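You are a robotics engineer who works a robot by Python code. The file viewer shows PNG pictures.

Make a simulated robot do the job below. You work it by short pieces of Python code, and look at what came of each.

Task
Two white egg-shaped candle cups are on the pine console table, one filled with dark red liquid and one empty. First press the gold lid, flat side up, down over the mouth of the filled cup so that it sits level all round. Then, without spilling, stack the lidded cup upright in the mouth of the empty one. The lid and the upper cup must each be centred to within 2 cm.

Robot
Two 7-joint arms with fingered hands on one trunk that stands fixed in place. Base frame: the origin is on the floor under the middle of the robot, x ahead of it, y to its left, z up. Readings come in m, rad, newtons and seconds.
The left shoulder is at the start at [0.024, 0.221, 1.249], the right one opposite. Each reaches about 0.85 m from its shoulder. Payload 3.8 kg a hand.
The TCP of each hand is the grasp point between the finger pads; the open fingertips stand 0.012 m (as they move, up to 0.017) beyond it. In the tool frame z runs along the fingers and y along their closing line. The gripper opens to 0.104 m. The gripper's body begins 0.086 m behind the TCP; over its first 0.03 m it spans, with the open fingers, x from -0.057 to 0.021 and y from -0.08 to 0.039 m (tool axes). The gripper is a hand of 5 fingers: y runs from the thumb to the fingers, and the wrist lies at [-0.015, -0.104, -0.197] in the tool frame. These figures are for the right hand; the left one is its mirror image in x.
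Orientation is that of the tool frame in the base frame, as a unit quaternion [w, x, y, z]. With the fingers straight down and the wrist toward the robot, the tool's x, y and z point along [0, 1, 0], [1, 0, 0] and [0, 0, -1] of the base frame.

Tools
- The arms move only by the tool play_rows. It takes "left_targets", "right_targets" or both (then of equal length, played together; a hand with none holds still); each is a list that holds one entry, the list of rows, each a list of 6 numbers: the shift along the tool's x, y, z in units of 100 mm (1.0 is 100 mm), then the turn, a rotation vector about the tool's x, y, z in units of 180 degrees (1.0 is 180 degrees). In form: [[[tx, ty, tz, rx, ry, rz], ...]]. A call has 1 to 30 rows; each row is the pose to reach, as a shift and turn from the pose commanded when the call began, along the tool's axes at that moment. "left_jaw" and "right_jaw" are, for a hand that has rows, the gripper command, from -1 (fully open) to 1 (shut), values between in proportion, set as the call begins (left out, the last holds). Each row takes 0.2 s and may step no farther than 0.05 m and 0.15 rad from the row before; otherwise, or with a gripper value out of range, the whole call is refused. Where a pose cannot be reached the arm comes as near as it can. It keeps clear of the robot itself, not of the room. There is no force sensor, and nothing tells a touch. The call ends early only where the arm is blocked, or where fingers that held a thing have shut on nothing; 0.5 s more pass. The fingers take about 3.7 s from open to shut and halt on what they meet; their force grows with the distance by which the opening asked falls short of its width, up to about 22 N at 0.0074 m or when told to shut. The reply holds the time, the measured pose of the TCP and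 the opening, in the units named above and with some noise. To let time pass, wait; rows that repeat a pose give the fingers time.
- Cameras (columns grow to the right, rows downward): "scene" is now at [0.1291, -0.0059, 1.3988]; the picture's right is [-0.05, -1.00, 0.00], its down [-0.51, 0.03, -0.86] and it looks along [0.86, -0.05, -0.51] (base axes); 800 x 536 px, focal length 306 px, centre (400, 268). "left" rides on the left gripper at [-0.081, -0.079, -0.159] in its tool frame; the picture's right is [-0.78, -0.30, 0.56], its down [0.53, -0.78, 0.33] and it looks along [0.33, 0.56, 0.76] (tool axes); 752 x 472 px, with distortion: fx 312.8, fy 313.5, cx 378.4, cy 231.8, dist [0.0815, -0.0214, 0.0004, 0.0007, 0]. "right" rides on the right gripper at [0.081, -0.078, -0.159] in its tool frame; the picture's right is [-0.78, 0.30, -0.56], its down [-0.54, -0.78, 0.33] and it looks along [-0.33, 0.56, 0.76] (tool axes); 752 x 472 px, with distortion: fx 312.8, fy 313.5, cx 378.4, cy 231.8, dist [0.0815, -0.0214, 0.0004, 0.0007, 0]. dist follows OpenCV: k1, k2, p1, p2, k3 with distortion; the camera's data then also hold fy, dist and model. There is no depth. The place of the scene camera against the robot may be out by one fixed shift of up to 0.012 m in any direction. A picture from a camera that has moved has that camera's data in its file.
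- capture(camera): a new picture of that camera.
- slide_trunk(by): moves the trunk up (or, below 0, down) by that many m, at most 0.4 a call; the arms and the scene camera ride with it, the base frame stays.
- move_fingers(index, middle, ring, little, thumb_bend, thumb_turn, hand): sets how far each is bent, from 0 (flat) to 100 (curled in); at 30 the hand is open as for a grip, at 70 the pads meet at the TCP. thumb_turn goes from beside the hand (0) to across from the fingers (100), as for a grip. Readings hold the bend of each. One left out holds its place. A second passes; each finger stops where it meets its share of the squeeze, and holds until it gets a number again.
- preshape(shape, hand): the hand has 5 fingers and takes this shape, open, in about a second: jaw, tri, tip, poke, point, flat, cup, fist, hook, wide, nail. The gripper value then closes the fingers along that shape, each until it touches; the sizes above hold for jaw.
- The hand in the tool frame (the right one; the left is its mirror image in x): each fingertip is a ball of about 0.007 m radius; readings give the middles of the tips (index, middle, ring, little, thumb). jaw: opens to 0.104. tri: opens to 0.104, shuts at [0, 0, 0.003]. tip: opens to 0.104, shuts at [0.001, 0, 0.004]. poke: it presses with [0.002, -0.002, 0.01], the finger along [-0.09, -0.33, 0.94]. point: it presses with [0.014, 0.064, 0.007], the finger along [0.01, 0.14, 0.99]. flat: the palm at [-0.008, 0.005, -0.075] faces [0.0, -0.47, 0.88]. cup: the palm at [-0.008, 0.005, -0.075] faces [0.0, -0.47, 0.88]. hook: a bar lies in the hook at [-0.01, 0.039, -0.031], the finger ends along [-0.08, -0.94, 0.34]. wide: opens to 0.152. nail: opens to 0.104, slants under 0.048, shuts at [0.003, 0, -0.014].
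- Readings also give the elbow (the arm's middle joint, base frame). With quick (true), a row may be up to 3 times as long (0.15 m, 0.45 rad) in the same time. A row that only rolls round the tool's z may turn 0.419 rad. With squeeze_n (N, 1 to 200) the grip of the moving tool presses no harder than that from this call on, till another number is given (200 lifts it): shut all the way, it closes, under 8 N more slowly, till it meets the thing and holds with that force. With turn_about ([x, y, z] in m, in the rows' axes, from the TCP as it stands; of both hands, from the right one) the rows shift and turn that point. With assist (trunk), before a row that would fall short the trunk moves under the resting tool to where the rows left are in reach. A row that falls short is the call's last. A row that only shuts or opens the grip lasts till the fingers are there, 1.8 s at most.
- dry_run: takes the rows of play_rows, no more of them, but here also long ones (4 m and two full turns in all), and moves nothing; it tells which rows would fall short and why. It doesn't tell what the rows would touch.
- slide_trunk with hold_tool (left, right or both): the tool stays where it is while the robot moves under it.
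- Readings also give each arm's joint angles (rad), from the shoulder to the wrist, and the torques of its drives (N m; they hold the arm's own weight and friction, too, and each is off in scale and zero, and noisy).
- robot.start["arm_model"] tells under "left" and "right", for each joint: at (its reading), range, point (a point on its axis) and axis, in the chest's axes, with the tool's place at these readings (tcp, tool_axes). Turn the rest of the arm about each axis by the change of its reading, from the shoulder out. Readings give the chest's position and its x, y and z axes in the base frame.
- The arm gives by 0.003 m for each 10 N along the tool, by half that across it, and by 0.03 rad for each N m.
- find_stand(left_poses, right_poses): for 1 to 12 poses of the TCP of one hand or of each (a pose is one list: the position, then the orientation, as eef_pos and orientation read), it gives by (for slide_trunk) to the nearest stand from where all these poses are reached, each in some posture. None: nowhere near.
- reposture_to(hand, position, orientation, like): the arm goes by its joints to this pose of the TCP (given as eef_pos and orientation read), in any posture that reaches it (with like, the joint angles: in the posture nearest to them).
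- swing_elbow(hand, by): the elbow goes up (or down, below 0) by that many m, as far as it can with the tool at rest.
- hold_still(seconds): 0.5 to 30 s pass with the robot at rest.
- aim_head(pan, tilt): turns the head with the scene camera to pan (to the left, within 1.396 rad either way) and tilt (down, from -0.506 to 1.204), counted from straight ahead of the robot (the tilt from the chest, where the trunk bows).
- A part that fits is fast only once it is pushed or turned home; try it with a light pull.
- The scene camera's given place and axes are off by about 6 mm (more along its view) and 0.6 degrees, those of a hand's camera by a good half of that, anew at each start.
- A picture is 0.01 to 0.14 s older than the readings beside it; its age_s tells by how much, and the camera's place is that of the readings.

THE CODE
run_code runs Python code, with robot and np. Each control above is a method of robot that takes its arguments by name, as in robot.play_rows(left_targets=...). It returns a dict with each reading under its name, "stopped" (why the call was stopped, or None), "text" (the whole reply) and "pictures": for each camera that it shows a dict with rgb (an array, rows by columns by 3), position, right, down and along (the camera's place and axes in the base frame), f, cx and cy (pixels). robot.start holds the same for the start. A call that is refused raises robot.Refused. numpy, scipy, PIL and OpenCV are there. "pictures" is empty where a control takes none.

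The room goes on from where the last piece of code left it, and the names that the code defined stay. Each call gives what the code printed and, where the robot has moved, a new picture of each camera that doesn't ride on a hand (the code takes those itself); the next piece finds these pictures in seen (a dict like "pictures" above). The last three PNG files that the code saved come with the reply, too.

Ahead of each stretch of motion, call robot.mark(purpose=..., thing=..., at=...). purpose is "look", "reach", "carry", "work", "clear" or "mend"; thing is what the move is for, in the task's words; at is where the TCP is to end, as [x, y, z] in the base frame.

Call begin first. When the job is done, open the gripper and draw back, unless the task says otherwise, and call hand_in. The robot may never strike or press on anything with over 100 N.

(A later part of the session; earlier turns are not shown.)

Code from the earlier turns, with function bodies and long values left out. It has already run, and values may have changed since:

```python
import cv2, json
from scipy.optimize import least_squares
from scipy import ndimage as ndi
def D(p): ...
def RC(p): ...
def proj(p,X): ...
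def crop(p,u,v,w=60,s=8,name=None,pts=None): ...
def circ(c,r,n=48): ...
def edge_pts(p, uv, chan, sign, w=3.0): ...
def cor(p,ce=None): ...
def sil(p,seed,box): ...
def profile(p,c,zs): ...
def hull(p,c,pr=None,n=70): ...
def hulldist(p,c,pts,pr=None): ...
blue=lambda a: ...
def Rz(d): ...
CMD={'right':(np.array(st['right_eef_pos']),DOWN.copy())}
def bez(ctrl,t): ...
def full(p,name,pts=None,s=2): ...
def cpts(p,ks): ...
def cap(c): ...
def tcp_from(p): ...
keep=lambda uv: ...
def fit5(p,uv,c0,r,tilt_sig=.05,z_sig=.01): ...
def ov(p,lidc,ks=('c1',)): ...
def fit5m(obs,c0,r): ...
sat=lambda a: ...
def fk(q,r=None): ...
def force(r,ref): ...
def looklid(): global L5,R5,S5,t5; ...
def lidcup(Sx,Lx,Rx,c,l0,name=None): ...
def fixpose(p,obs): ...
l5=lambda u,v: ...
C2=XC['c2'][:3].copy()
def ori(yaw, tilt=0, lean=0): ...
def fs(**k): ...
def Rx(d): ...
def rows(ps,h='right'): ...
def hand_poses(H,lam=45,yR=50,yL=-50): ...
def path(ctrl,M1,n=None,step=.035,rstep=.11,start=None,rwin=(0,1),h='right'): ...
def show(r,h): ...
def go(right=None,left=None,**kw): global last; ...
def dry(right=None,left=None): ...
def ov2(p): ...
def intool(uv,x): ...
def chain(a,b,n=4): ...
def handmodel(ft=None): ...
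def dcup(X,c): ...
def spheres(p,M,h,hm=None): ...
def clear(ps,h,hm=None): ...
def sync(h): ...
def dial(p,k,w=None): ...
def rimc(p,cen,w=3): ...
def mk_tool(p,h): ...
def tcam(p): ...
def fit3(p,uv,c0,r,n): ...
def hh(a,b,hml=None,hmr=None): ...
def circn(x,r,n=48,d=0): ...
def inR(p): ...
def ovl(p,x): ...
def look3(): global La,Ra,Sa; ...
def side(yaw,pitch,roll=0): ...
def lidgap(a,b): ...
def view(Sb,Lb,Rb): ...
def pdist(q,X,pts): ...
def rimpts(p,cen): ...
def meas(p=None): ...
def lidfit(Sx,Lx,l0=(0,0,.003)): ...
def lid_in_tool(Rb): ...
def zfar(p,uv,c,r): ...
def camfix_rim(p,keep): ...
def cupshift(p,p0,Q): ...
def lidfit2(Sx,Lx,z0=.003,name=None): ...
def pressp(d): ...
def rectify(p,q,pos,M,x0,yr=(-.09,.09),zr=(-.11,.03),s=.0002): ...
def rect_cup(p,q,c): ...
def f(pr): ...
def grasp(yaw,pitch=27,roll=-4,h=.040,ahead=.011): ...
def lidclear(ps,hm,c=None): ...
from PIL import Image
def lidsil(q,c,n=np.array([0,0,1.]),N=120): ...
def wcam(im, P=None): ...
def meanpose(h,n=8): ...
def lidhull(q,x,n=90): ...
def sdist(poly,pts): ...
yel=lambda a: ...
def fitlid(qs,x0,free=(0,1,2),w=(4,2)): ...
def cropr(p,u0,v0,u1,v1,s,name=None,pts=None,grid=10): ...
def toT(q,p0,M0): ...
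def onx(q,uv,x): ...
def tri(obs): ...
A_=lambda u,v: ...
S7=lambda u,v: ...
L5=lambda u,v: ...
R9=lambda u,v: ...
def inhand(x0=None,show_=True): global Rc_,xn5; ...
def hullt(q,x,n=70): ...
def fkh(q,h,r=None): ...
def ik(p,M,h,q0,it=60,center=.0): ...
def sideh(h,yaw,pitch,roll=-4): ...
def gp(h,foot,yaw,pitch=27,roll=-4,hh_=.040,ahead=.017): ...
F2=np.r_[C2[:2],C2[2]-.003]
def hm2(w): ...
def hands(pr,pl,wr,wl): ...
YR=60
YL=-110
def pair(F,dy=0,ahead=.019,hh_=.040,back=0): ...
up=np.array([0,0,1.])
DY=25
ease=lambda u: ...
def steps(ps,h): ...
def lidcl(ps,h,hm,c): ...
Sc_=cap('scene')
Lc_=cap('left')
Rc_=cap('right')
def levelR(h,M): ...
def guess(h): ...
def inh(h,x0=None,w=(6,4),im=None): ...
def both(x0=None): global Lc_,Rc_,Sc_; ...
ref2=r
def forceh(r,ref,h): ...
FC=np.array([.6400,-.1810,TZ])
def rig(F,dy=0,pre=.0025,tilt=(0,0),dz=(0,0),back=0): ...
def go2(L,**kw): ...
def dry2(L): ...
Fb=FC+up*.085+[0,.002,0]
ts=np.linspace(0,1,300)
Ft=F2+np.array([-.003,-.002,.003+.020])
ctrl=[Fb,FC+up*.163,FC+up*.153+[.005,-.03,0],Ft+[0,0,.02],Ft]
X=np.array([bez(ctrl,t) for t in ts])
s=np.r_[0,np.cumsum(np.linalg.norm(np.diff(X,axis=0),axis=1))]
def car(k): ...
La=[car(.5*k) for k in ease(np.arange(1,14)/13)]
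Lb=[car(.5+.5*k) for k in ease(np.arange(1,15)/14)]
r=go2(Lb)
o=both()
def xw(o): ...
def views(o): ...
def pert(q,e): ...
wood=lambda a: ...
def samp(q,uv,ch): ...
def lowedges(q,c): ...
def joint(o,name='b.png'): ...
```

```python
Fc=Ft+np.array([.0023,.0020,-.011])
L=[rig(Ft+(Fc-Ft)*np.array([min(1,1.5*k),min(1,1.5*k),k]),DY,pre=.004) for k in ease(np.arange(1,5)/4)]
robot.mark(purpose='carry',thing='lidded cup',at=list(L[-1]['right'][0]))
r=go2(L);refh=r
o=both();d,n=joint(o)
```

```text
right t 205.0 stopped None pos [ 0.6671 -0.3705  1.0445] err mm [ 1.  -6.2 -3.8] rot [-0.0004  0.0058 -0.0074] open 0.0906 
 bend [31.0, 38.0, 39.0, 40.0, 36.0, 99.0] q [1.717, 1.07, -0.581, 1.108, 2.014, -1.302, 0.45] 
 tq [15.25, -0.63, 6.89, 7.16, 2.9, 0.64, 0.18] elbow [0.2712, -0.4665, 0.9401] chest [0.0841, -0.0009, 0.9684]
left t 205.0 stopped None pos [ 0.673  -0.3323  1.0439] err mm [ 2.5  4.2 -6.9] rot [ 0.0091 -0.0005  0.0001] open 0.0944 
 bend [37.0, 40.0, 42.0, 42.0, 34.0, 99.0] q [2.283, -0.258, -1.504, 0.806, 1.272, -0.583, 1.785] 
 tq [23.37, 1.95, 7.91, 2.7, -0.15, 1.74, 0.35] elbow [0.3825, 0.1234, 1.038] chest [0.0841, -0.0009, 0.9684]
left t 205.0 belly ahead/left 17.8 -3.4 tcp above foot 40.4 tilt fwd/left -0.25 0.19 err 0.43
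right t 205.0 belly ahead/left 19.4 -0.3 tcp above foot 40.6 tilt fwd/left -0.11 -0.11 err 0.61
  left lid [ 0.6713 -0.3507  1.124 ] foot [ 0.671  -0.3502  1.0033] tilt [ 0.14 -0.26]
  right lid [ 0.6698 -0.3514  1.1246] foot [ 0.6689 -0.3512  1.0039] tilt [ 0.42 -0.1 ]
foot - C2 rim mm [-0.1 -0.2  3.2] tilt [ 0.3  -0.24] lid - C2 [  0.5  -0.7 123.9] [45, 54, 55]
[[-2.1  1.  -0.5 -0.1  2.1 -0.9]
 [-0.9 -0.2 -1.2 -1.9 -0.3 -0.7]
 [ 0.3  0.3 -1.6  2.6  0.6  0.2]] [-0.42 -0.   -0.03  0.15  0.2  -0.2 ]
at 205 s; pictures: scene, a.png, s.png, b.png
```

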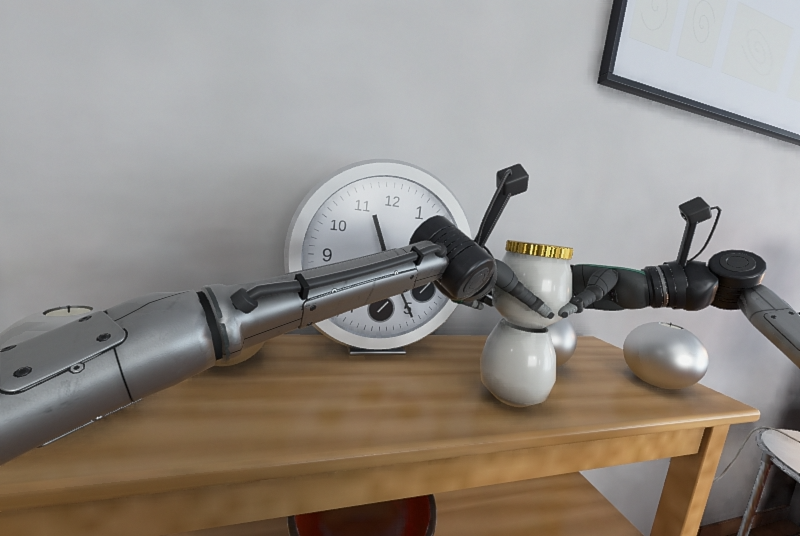

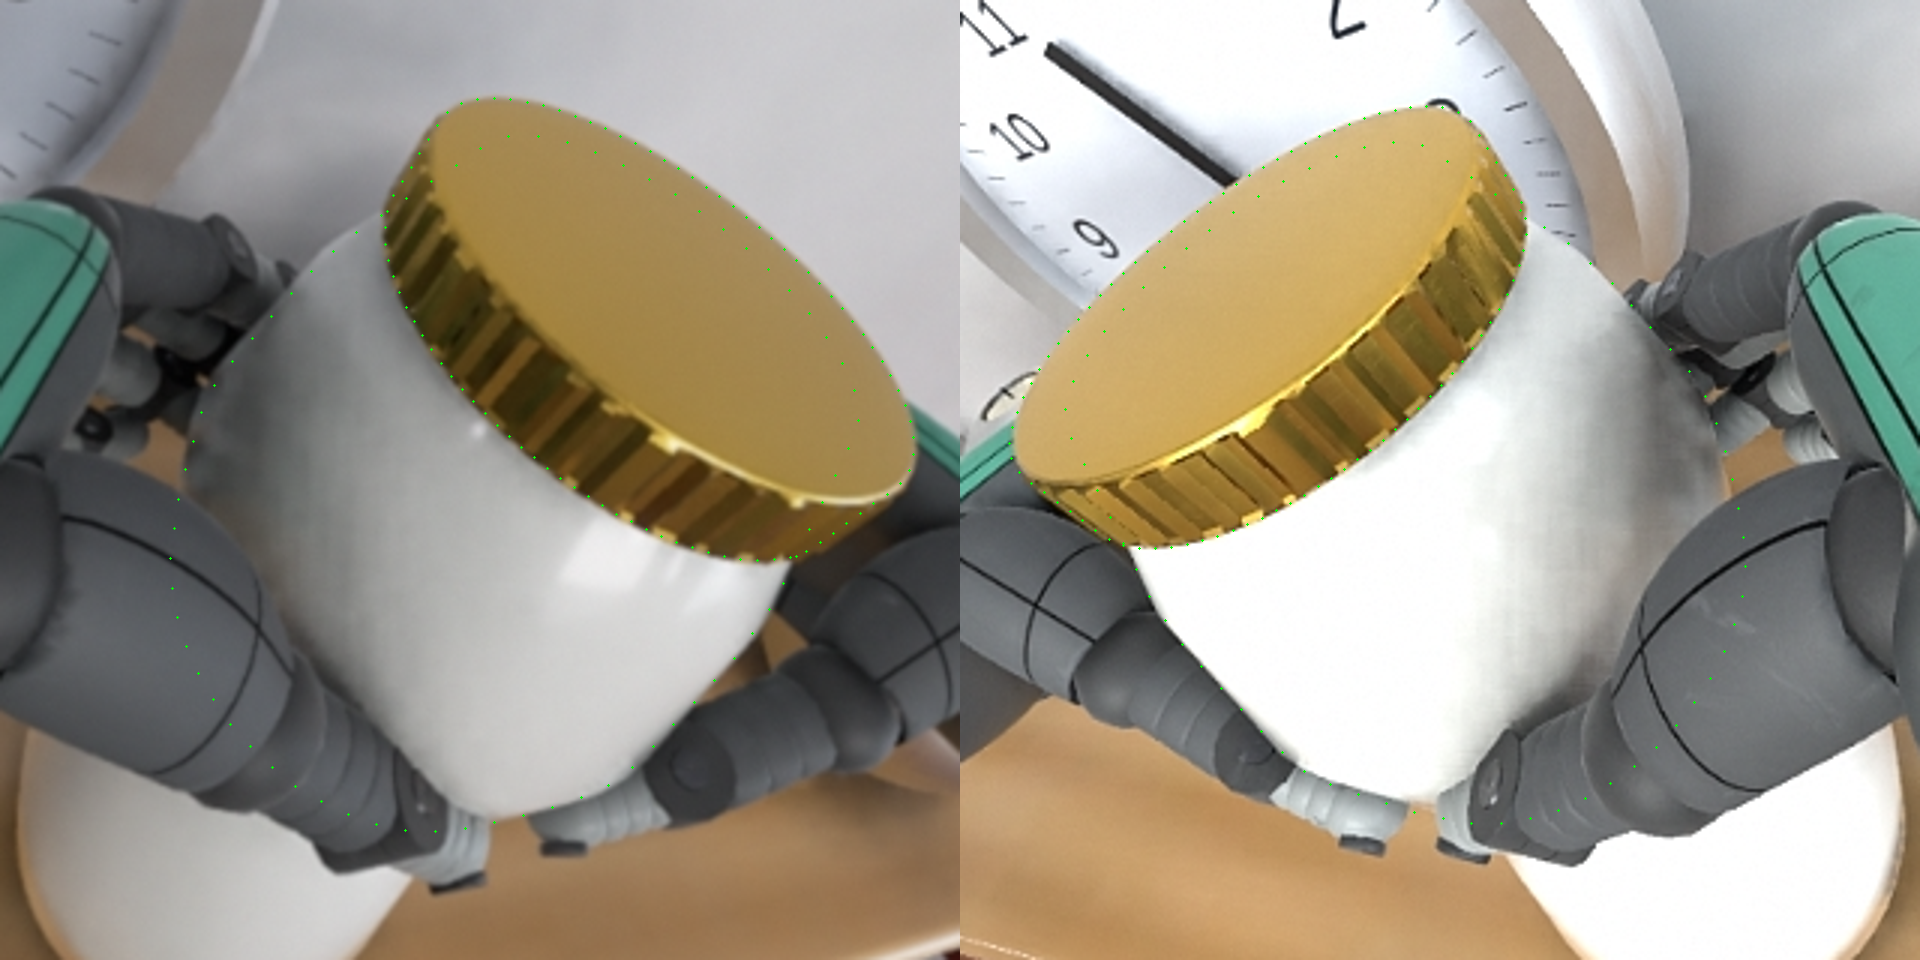

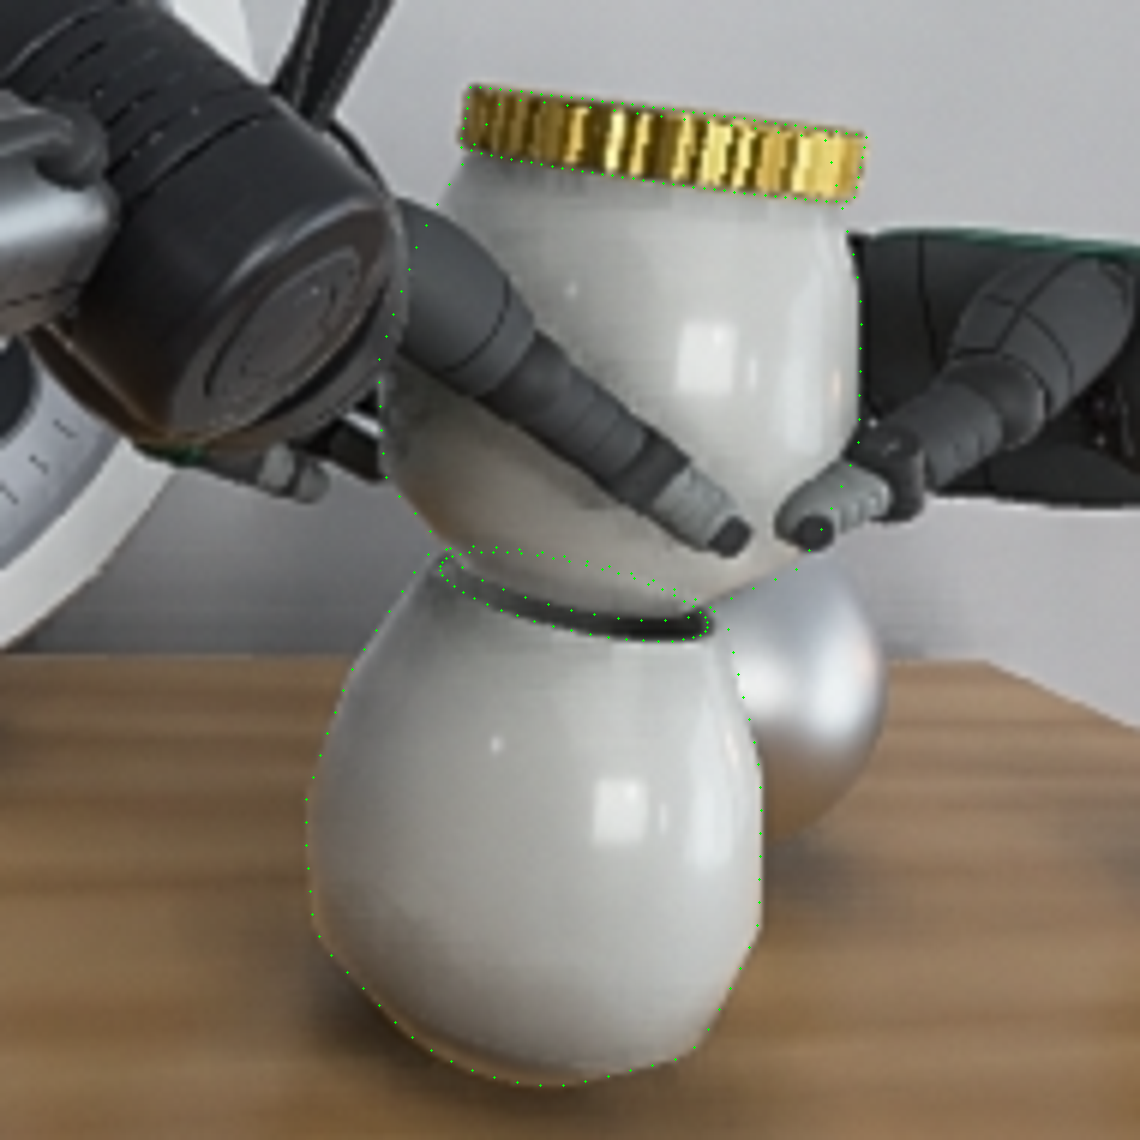

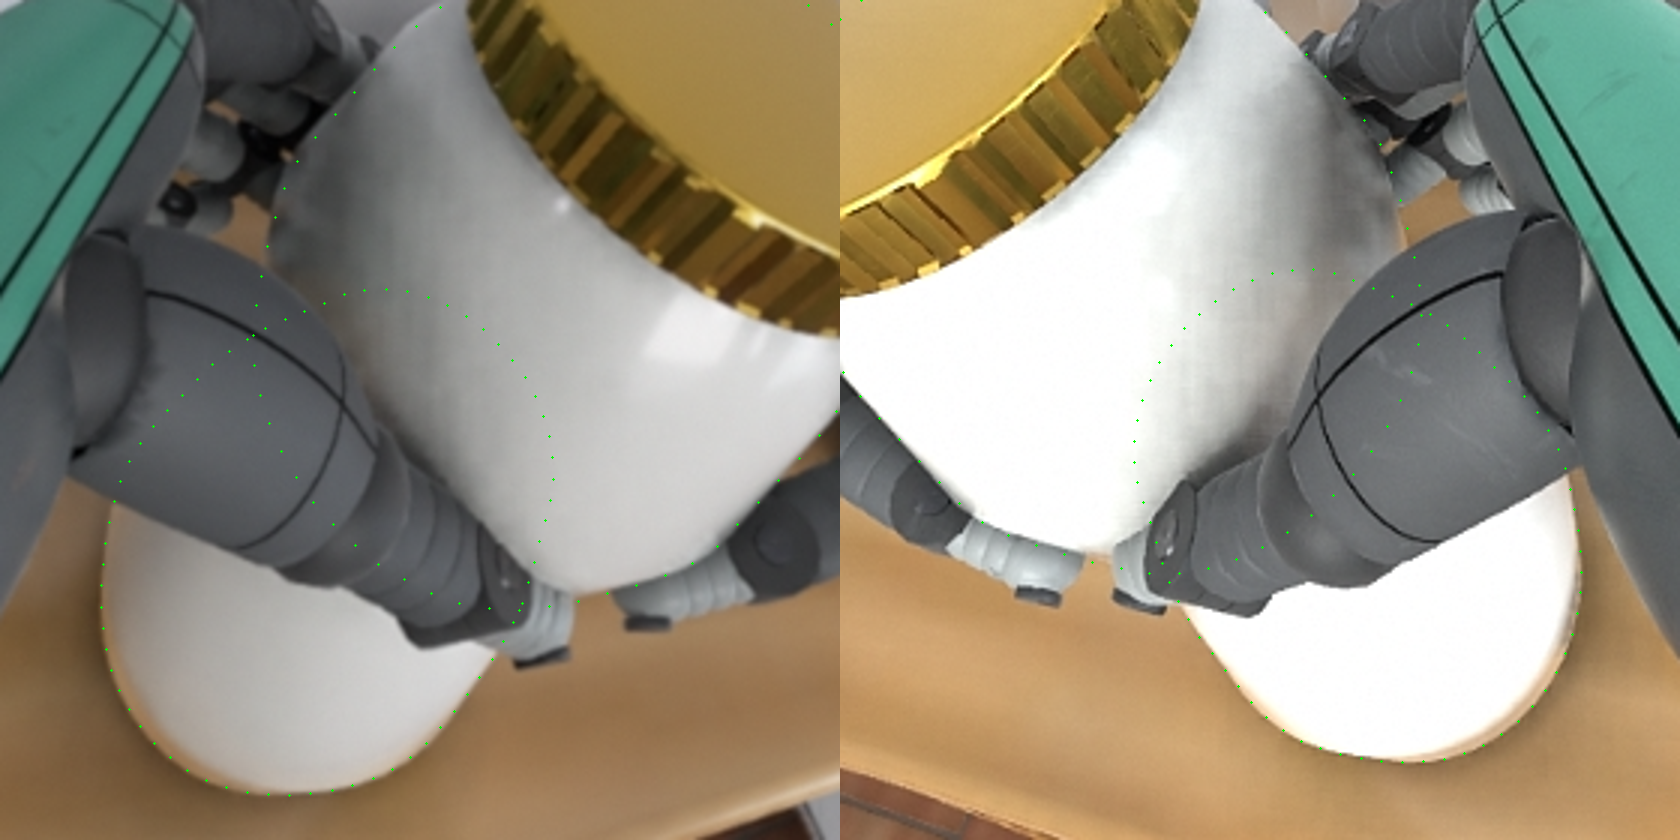

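```python
Fd=Fc+np.array([.0004,0,-.008])
L=[rig(Fc+(Fd-Fc)*k,DY,pre=.004) for k in (.25,.5,.7,.87,1)]
robot.mark(purpose='carry',thing='lidded cup',at=list(L[-1]['right'][0]))
r=go2(L)
for h in ('left','right'):print(h,forceh(r,refh,h))
o=both();d,n=joint(o)
```

```text
right t 206.3 stopped None pos [ 0.6683 -0.3688  1.0387] err mm [ 1.8 -4.5 -1.6] rot [-0.0004  0.0058 -0.0074] open 0.0906 
 bend [31.0, 38.0, 39.0, 40.0, 36.0, 99.0] q [1.691, 1.077, -0.574, 1.121, 2.023, -1.29, 0.442] 
 tq [15.22, -0.74, 7.08, 8.29, 3.32, 0.42, 0.18] elbow [0.2742, -0.4704, 0.9355] chest [0.0841, -0.001, 0.9684]
left t 206.3 stopped None pos [ 0.6741 -0.3333  1.037 ] err mm [ 3.2  3.2 -5.8] rot [ 0.0091 -0.0005  0.0001] open 0.0944 
 bend [37.0, 40.0, 42.0, 42.0, 34.0, 99.0] q [2.272, -0.251, -1.513, 0.824, 1.25, -0.574, 1.808] 
 tq [23.23, 3.05, 7.66, 2.64, -0.36, 1.86, 0.34] elbow [0.3825, 0.1207, 1.0378] chest [0.0841, -0.001, 0.9684]
left [ 1.4 -0.7  0.2]
right [-1.4  1.8  0.6]
left t 206.3 belly ahead/left 17.6 -3.6 tcp above foot 40.3 tilt fwd/left -0.26 0.22 err 0.46
right t 206.3 belly ahead/left 19.5 -0.8 tcp above foot 40.8 tilt fwd/left -0.06 0.03 err 0.64
  left lid [ 0.6723 -0.3515  1.1172] foot [ 0.672  -0.351   0.9965] tilt [ 0.16 -0.24]
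  right lid [ 0.6713 -0.3495  1.1186] foot [ 0.6707 -0.3495  0.9979] tilt [ 0.29 -0.03]
foot - C2 rim mm [ 0.5 -0.2 -3.5] tilt [ 0.27 -0.16] lid - C2 [  1.1  -0.5 117.2] [47, 43, 54]
[[-2.3  1.1 -0.3 -0.2  2.2 -0.8]
 [-1.5  0.8 -1.1 -1.9  0.2 -0.2]
 [-0.6 -1.2 -2.3  2.3  1.4 -0. ]] [-0.49 -0.05 -0.07  0.17  0.17 -0.08]
at 206 s; pictures: scene, a.png, s.png, b.png
```

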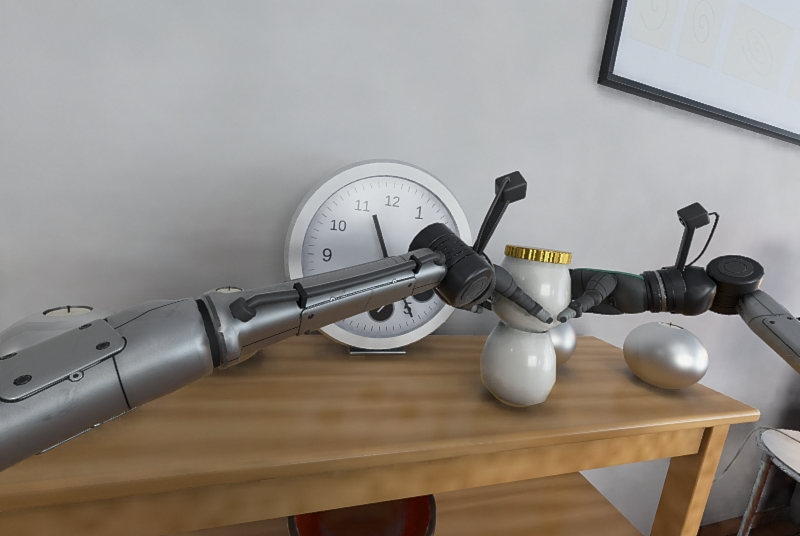

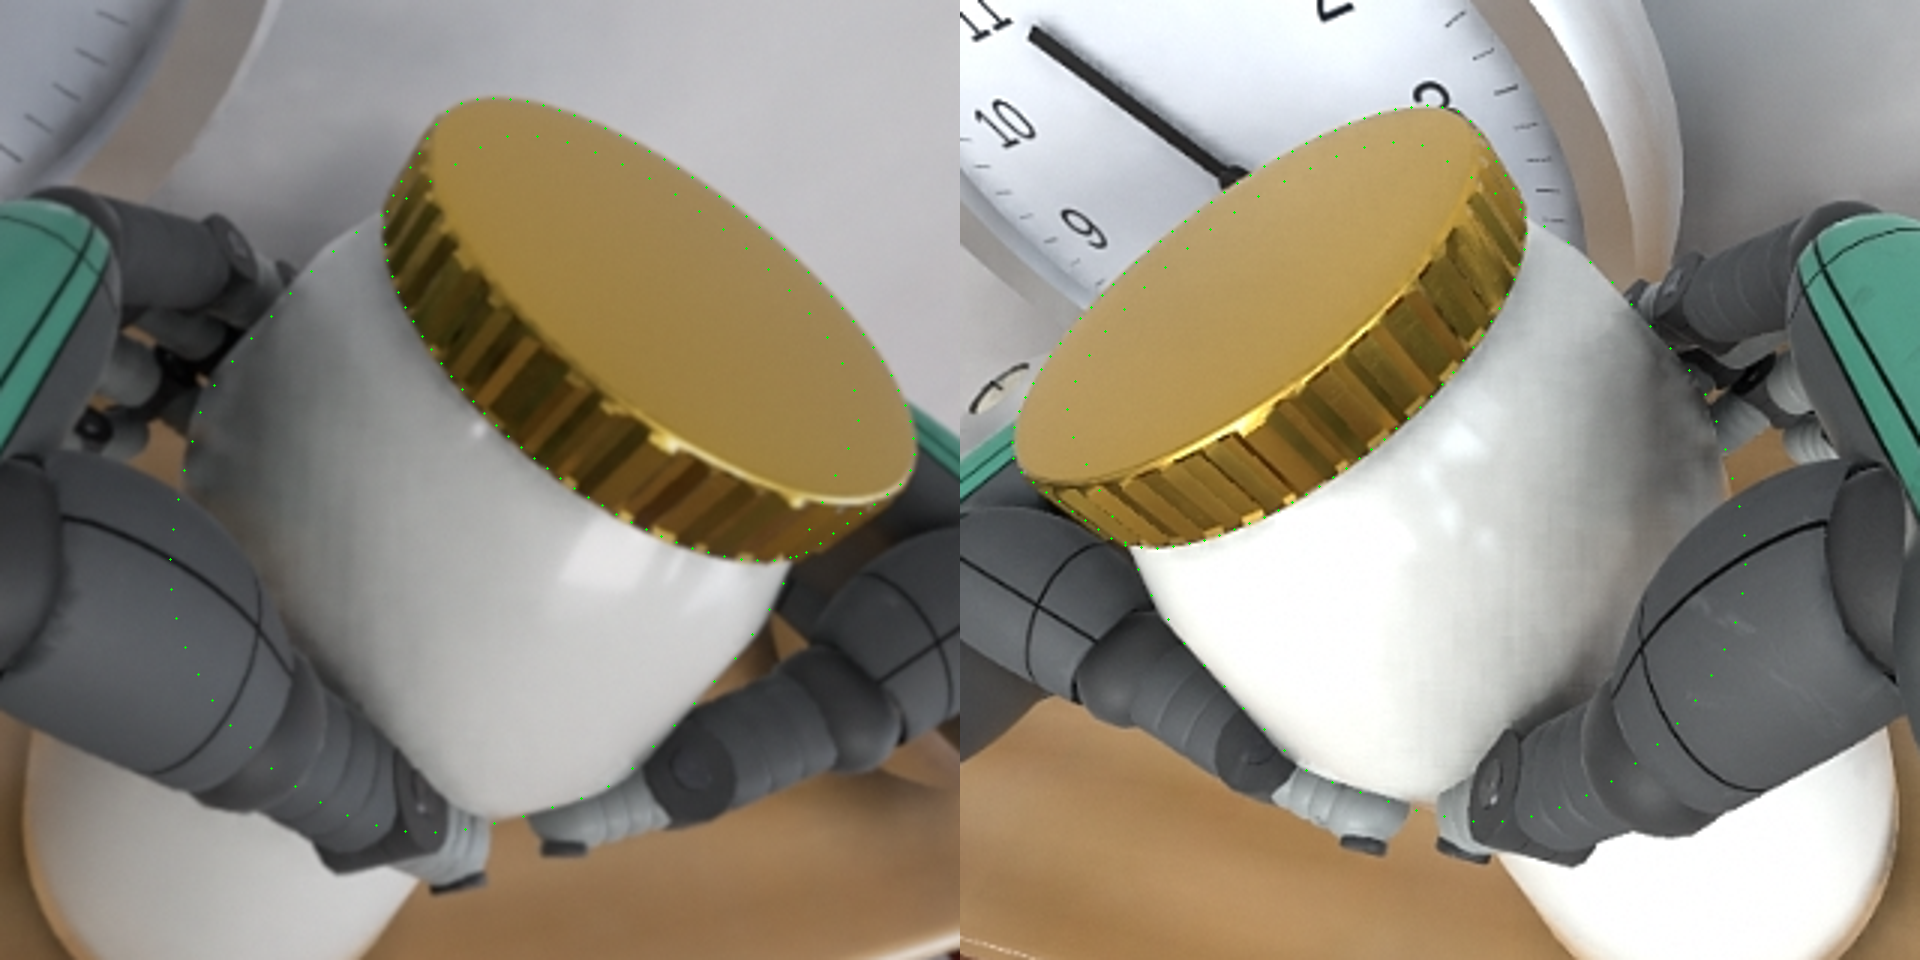

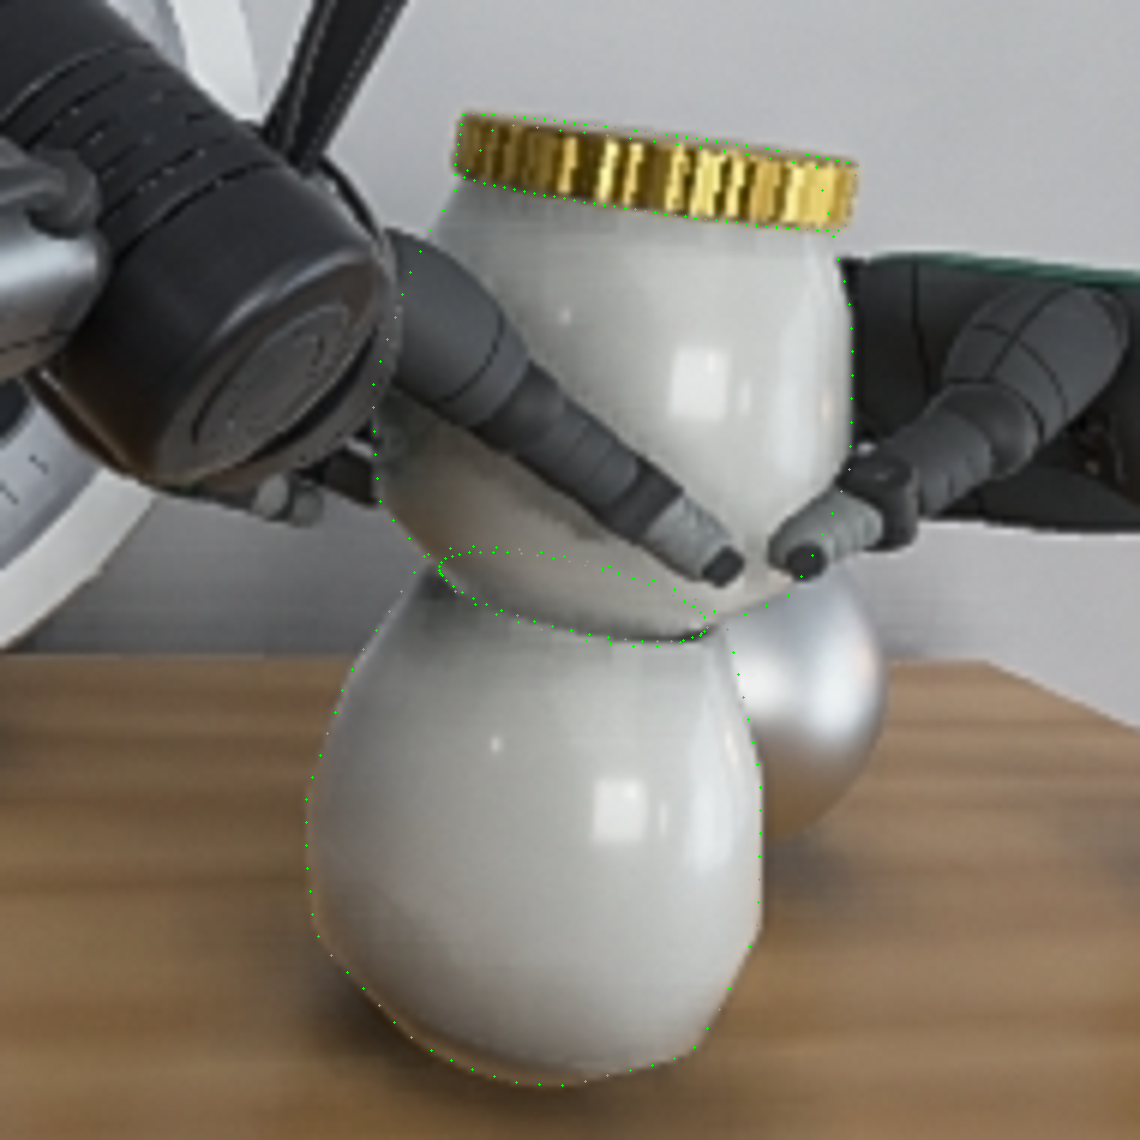

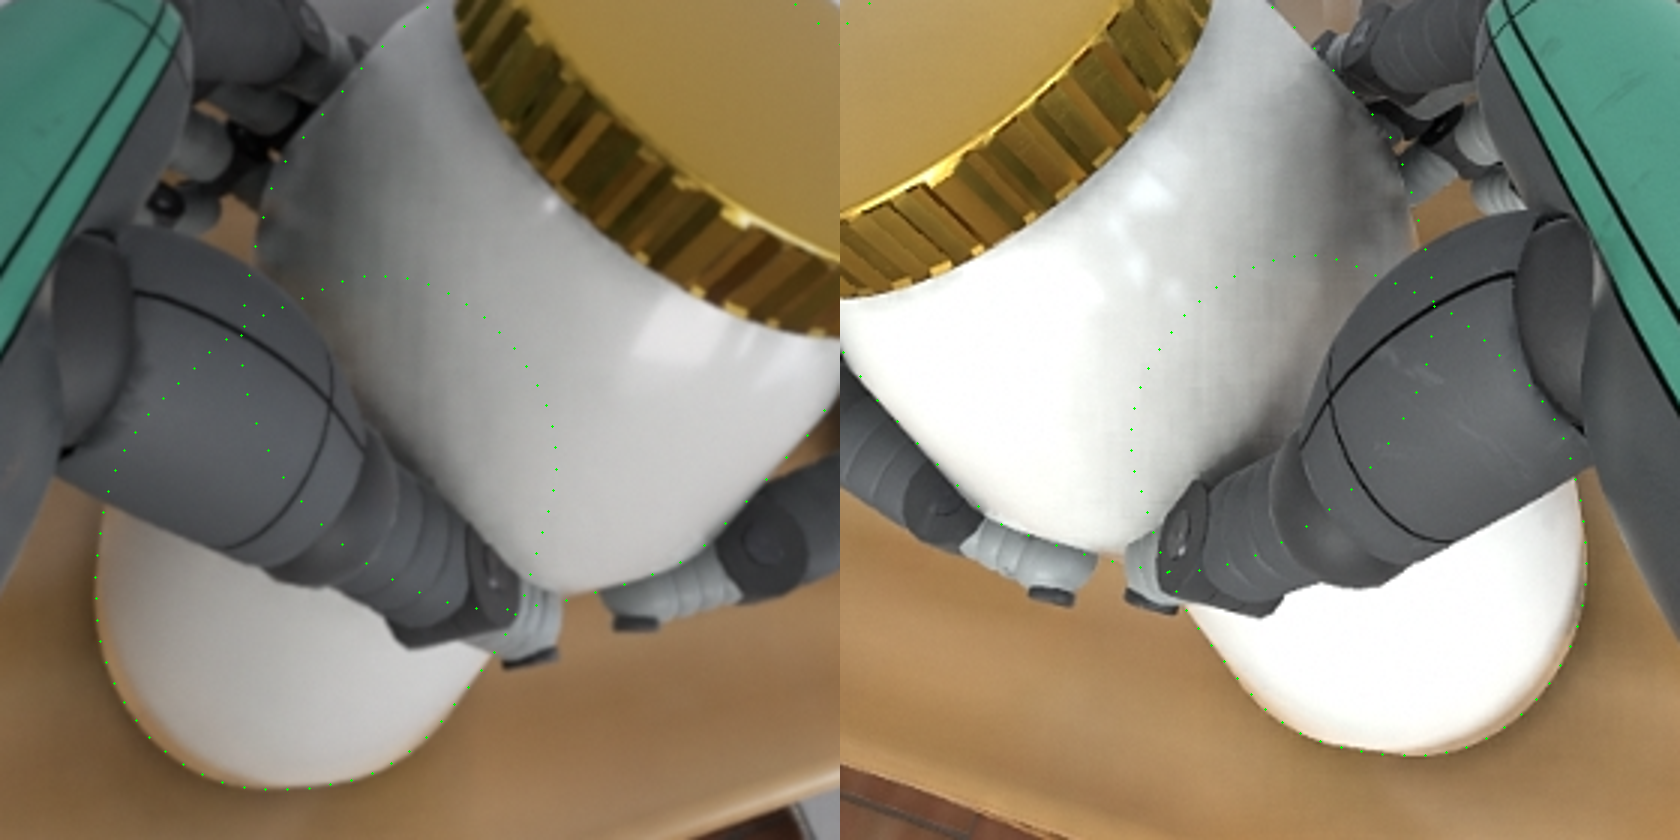

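```python
Fe=Fd+np.array([0,0,-.0045])
L=[rig(Fd+(Fe-Fd)*k,DY,pre=.004) for k in (.35,.7,1)]
robot.mark(purpose='carry',thing='lidded cup',at=list(L[-1]['right'][0]))
refd=r;r=go2(L)
for h in ('left','right'):print(h,forceh(r,refh,h),forceh(r,refd,h),r[h+'_fingertips'])
o=both();d,n=joint(o)
```

```text
right t 207.4 stopped None pos [ 0.6669 -0.3709  1.035 ] err mm [ 0.4 -6.6 -0.8] rot [ 0.0023 -0.0053 -0.0059] open 0.0906 
 bend [31.0, 38.0, 39.0, 40.0, 36.0, 98.0] q [1.67, 1.082, -0.565, 1.127, 2.033, -1.278, 0.426] 
 tq [12.42, -1.32, 4.78, 7.32, 2.53, -0.53, 0.02] elbow [0.2716, -0.4684, 0.9312] chest [0.0839, -0.0012, 0.9692]
left t 207.4 stopped None pos [ 0.6723 -0.3332  1.0355] err mm [ 1.4  3.3 -2.8] rot [ 0.006  -0.0013 -0.0012] open 0.0945 
 bend [37.0, 40.0, 42.0, 42.0, 34.0, 99.0] q [2.265, -0.248, -1.517, 0.831, 1.239, -0.571, 1.819] 
 tq [21.36, 1.23, 6.78, 3.18, -0.24, 1.09, 0.26] elbow [0.3822, 0.1217, 1.0347] chest [0.0839, -0.0012, 0.9692]
left [ 0.4 -0.4 -3.4] [-1.   0.4 -3.6] [[-0.005, 0.0496, 0.0038], [0.0121, 0.0459, 0.0053], [0.0281, 0.044, 0.0003], [0.043, 0.0454, -0.0132], [0.002, -0.0573, 0.0021]]
right [-2.3  1.6 -5. ] [-1.  -0.2 -5.6] [[0.0044, 0.0569, 0.0026], [-0.0119, 0.0488, 0.0043], [-0.0277, 0.0485, 0.0009], [-0.0413, 0.0483, -0.0152], [-0.0001, -0.0494, 0.0041]]
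left t 207.4 belly ahead/left 17.7 -3.7 tcp above foot 40.0 tilt fwd/left 0.10 0.07 err 0.47
right t 207.4 belly ahead/left 20.1 -1.0 tcp above foot 39.9 tilt fwd/left -0.40 -0.38 err 0.58
  left lid [ 0.6701 -0.3518  1.1161] foot [ 0.6701 -0.3508  0.9954] tilt [ 0.   -0.44]
  right lid [ 0.6698 -0.3517  1.1159] foot [ 0.6697 -0.3505  0.9952] tilt [ 0.04 -0.57]
foot - C2 rim mm [-0.4 -0.1 -5.8] tilt [ 0.14 -0.62] lid - C2 [ -0.1  -1.4 114.9] [44, 47, 52]
[[-1.2  0.2 -0.8  0.2  1.9 -1.7]
 [ 0.  -0.1 -2.1 -0.1  1.1  0. ]
 [-0.3  0.3 -1.9  1.6  0.3 -0.1]] [-0.47 -0.03 -0.02  0.1   0.09 -0.  ]
at 207 s; pictures: scene, a.png, s.png, b.png
```

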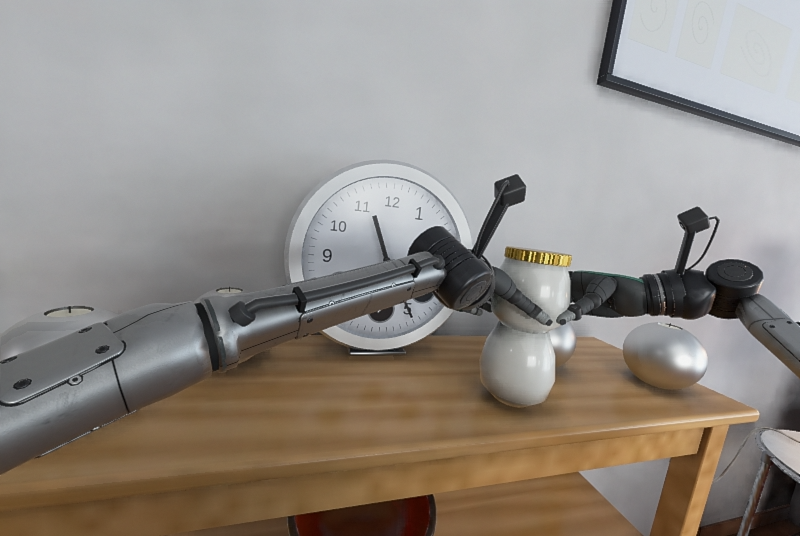

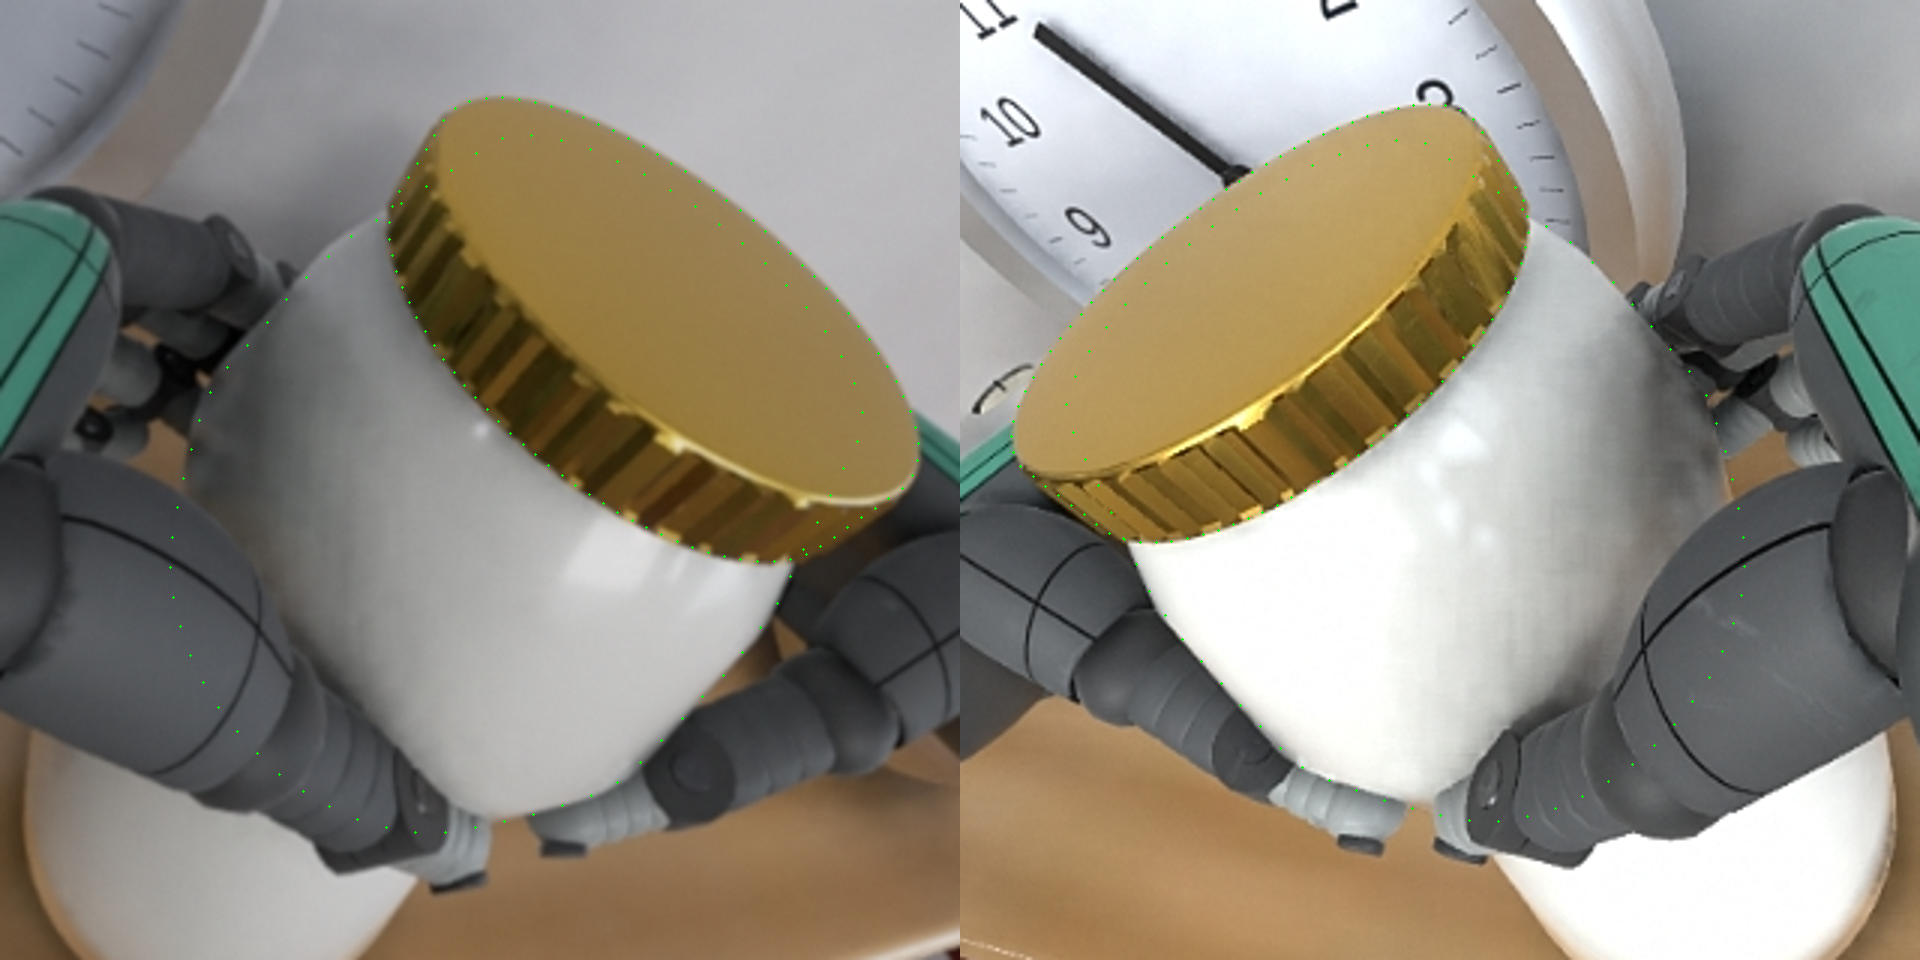

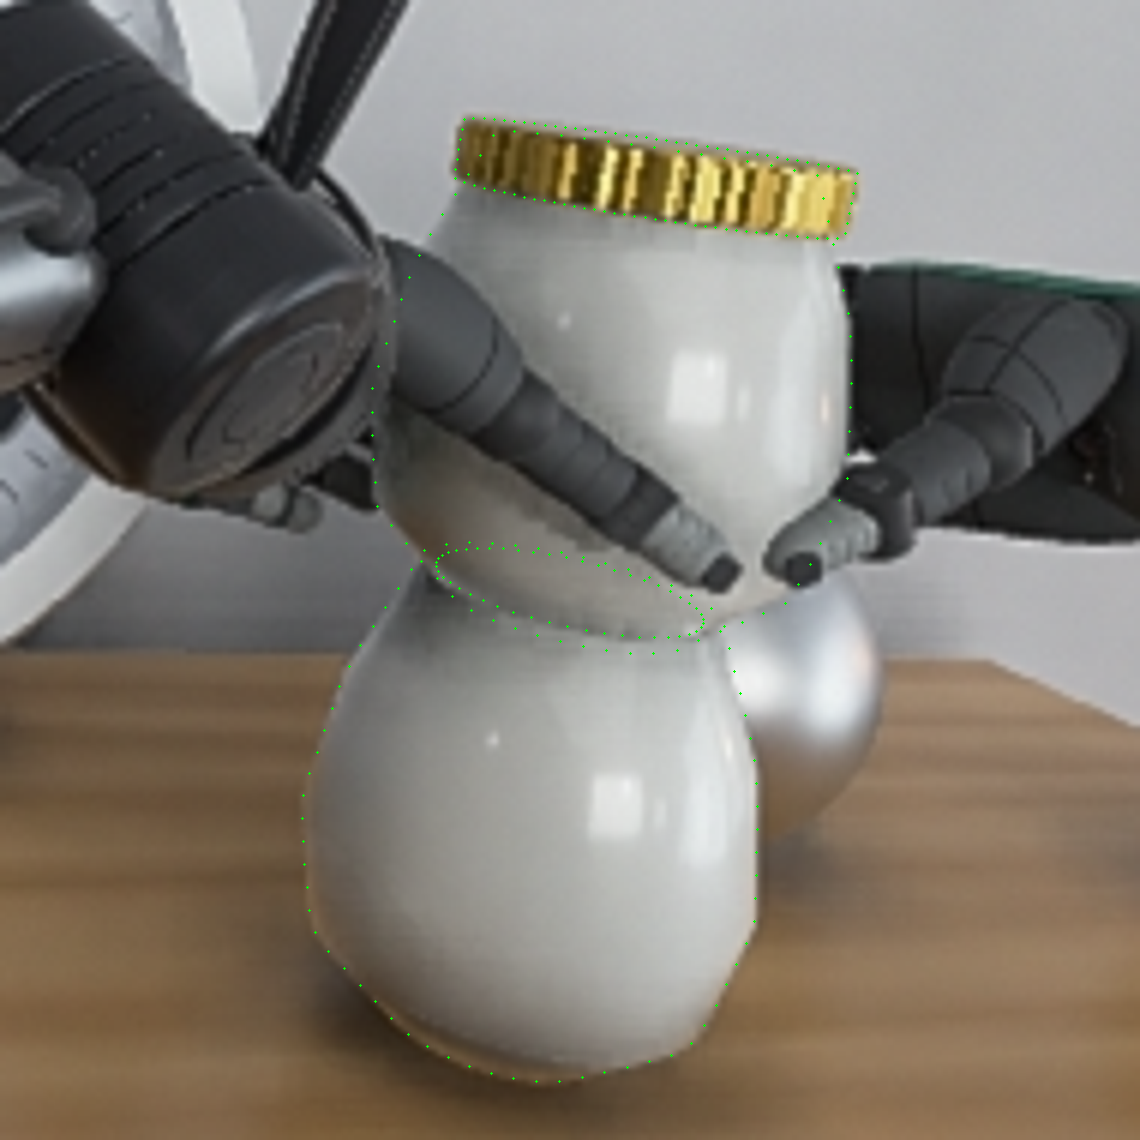

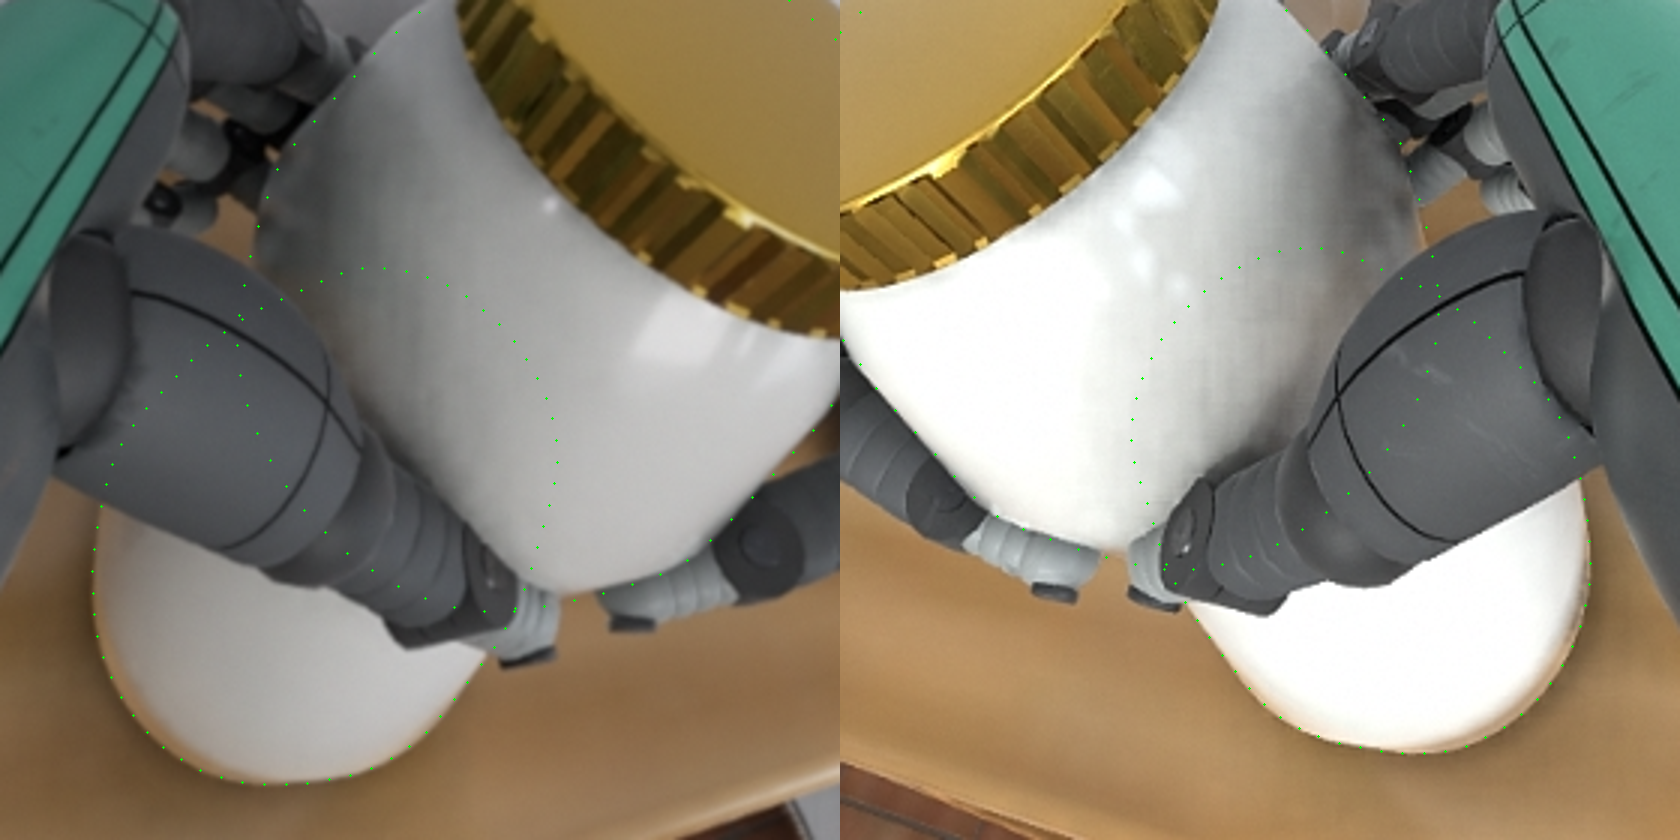

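```python
fR2=Rz(YR+DY)[:,0];fL2=Rz(YL+DY)[:,0];B0={h:CMD[h] for h in CMD}
def off(a,b):return {'right':(B0['right'][0]-fR2*a,B0['right'][1]),'left':(B0['left'][0]-fL2*b,B0['left'][1])}
robot.mark(purpose='clear',thing='lidded cup',at=list(off(.013,.01)['right'][0]))
r=go2([off(.0047*k,.003*k) for k in (.35,.7,1)])
r=go2([off(.0047+a,.003+a) for a in (.0003,.0008,.0015,.003,.0055,.008)],left_jaw=-.85,right_jaw=-.85)
o=None
Lc_=cap('left');Rc_=cap('right');Sc_=cap('scene')
C1=C2+[0,0,.1137]
o=both(1);d,n=joint(o)
```

```text
right t 208.4 stopped None pos [ 0.6673 -0.3706  1.035 ] err mm [ 1.2 -1.6 -0.8] rot [ 0.0021 -0.0059  0.0004] open 0.0904 
 bend [31.0, 38.0, 39.0, 40.0, 36.0, 98.0] q [1.677, 1.075, -0.565, 1.115, 2.032, -1.286, 0.419] 
 tq [12.97, 0.96, 5.13, 4.91, 1.45, 0.34, 0.13] elbow [0.2718, -0.4681, 0.9341] chest [0.0841, -0.0013, 0.969]
left t 208.4 stopped None pos [ 0.672  -0.3325  1.0344] err mm [ 1.4  1.  -3.9] rot [ 0.0079 -0.0017  0.0008] open 0.0943 
 bend [37.0, 40.0, 42.0, 42.0, 34.0, 98.0] q [2.267, -0.244, -1.517, 0.84, 1.232, -0.572, 1.829] 
 tq [21.8, 4.26, 6.18, 2.61, -0.24, 0.93, 0.22] elbow [0.3859, 0.1229, 1.0361] chest [0.0841, -0.0013, 0.969]
right t 211.0 stopped None pos [ 0.6666 -0.3772  1.0358] err mm [ 1.2 -0.3 -0. ] rot [ 0.0003 -0.0015  0.0014] open 0.1409 
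 bend [19.0, 20.0, 17.0, 6.0, 0.0, 100.0] q [1.691, 1.07, -0.564, 1.087, 2.028, -1.309, 0.41] 
 tq [13.12, 3.39, 5.53, 3.65, 0.81, 0.95, -0.06] elbow [0.2741, -0.4723, 0.9343] chest [0.0839, -0.0009, 0.9691]
left t 211.0 stopped None pos [ 0.6705 -0.3247  1.0349] err mm [ 0.6  0.9 -3.4] rot [ 0.0051 -0.0015  0.0039] open 0.1412 
 bend [19.0, 19.0, 17.0, 8.0, 0.0, 100.0] q [2.269, -0.206, -1.524, 0.897, 1.201, -0.578, 1.873] 
 tq [21.74, 5.83, 6.48, 2.29, -0.27, 0.51, 0.13] elbow [0.3864, 0.1322, 1.0367] chest [0.0839, -0.0009, 0.9691]
left t 211.0 belly ahead/left 25.6 -2.6 tcp above foot 39.5 tilt fwd/left 0.67 0.34 err 0.48
right t 211.0 belly ahead/left 26.3 -1.2 tcp above foot 41.3 tilt fwd/left -0.72 -0.31 err 0.53
  left lid [ 0.6706 -0.3517  1.116 ] foot [ 0.6699 -0.3498  0.9953] tilt [ 0.31 -0.93]
  right lid [ 0.6703 -0.352   1.1152] foot [ 0.6699 -0.3504  0.9945] tilt [ 0.16 -0.75]
foot - C2 rim mm [-0.2 -0.3 -5.7] tilt [ 0.34 -0.85] lid - C2 [  0.5  -2.1 114.9] [42, 35, 40]
[[-1.5  0.5 -0.7 -0.7  2.4 -1.2]
 [-0.2 -0.5 -2.1 -1.9  0.4 -0.8]
 [ 0.1  0.  -1.4  3.   1.9 -0.2]] [-0.56 -0.07 -0.02  0.15  0.23  0.01]
at 211 s; pictures: scene, a.png, s.png, b.png
```

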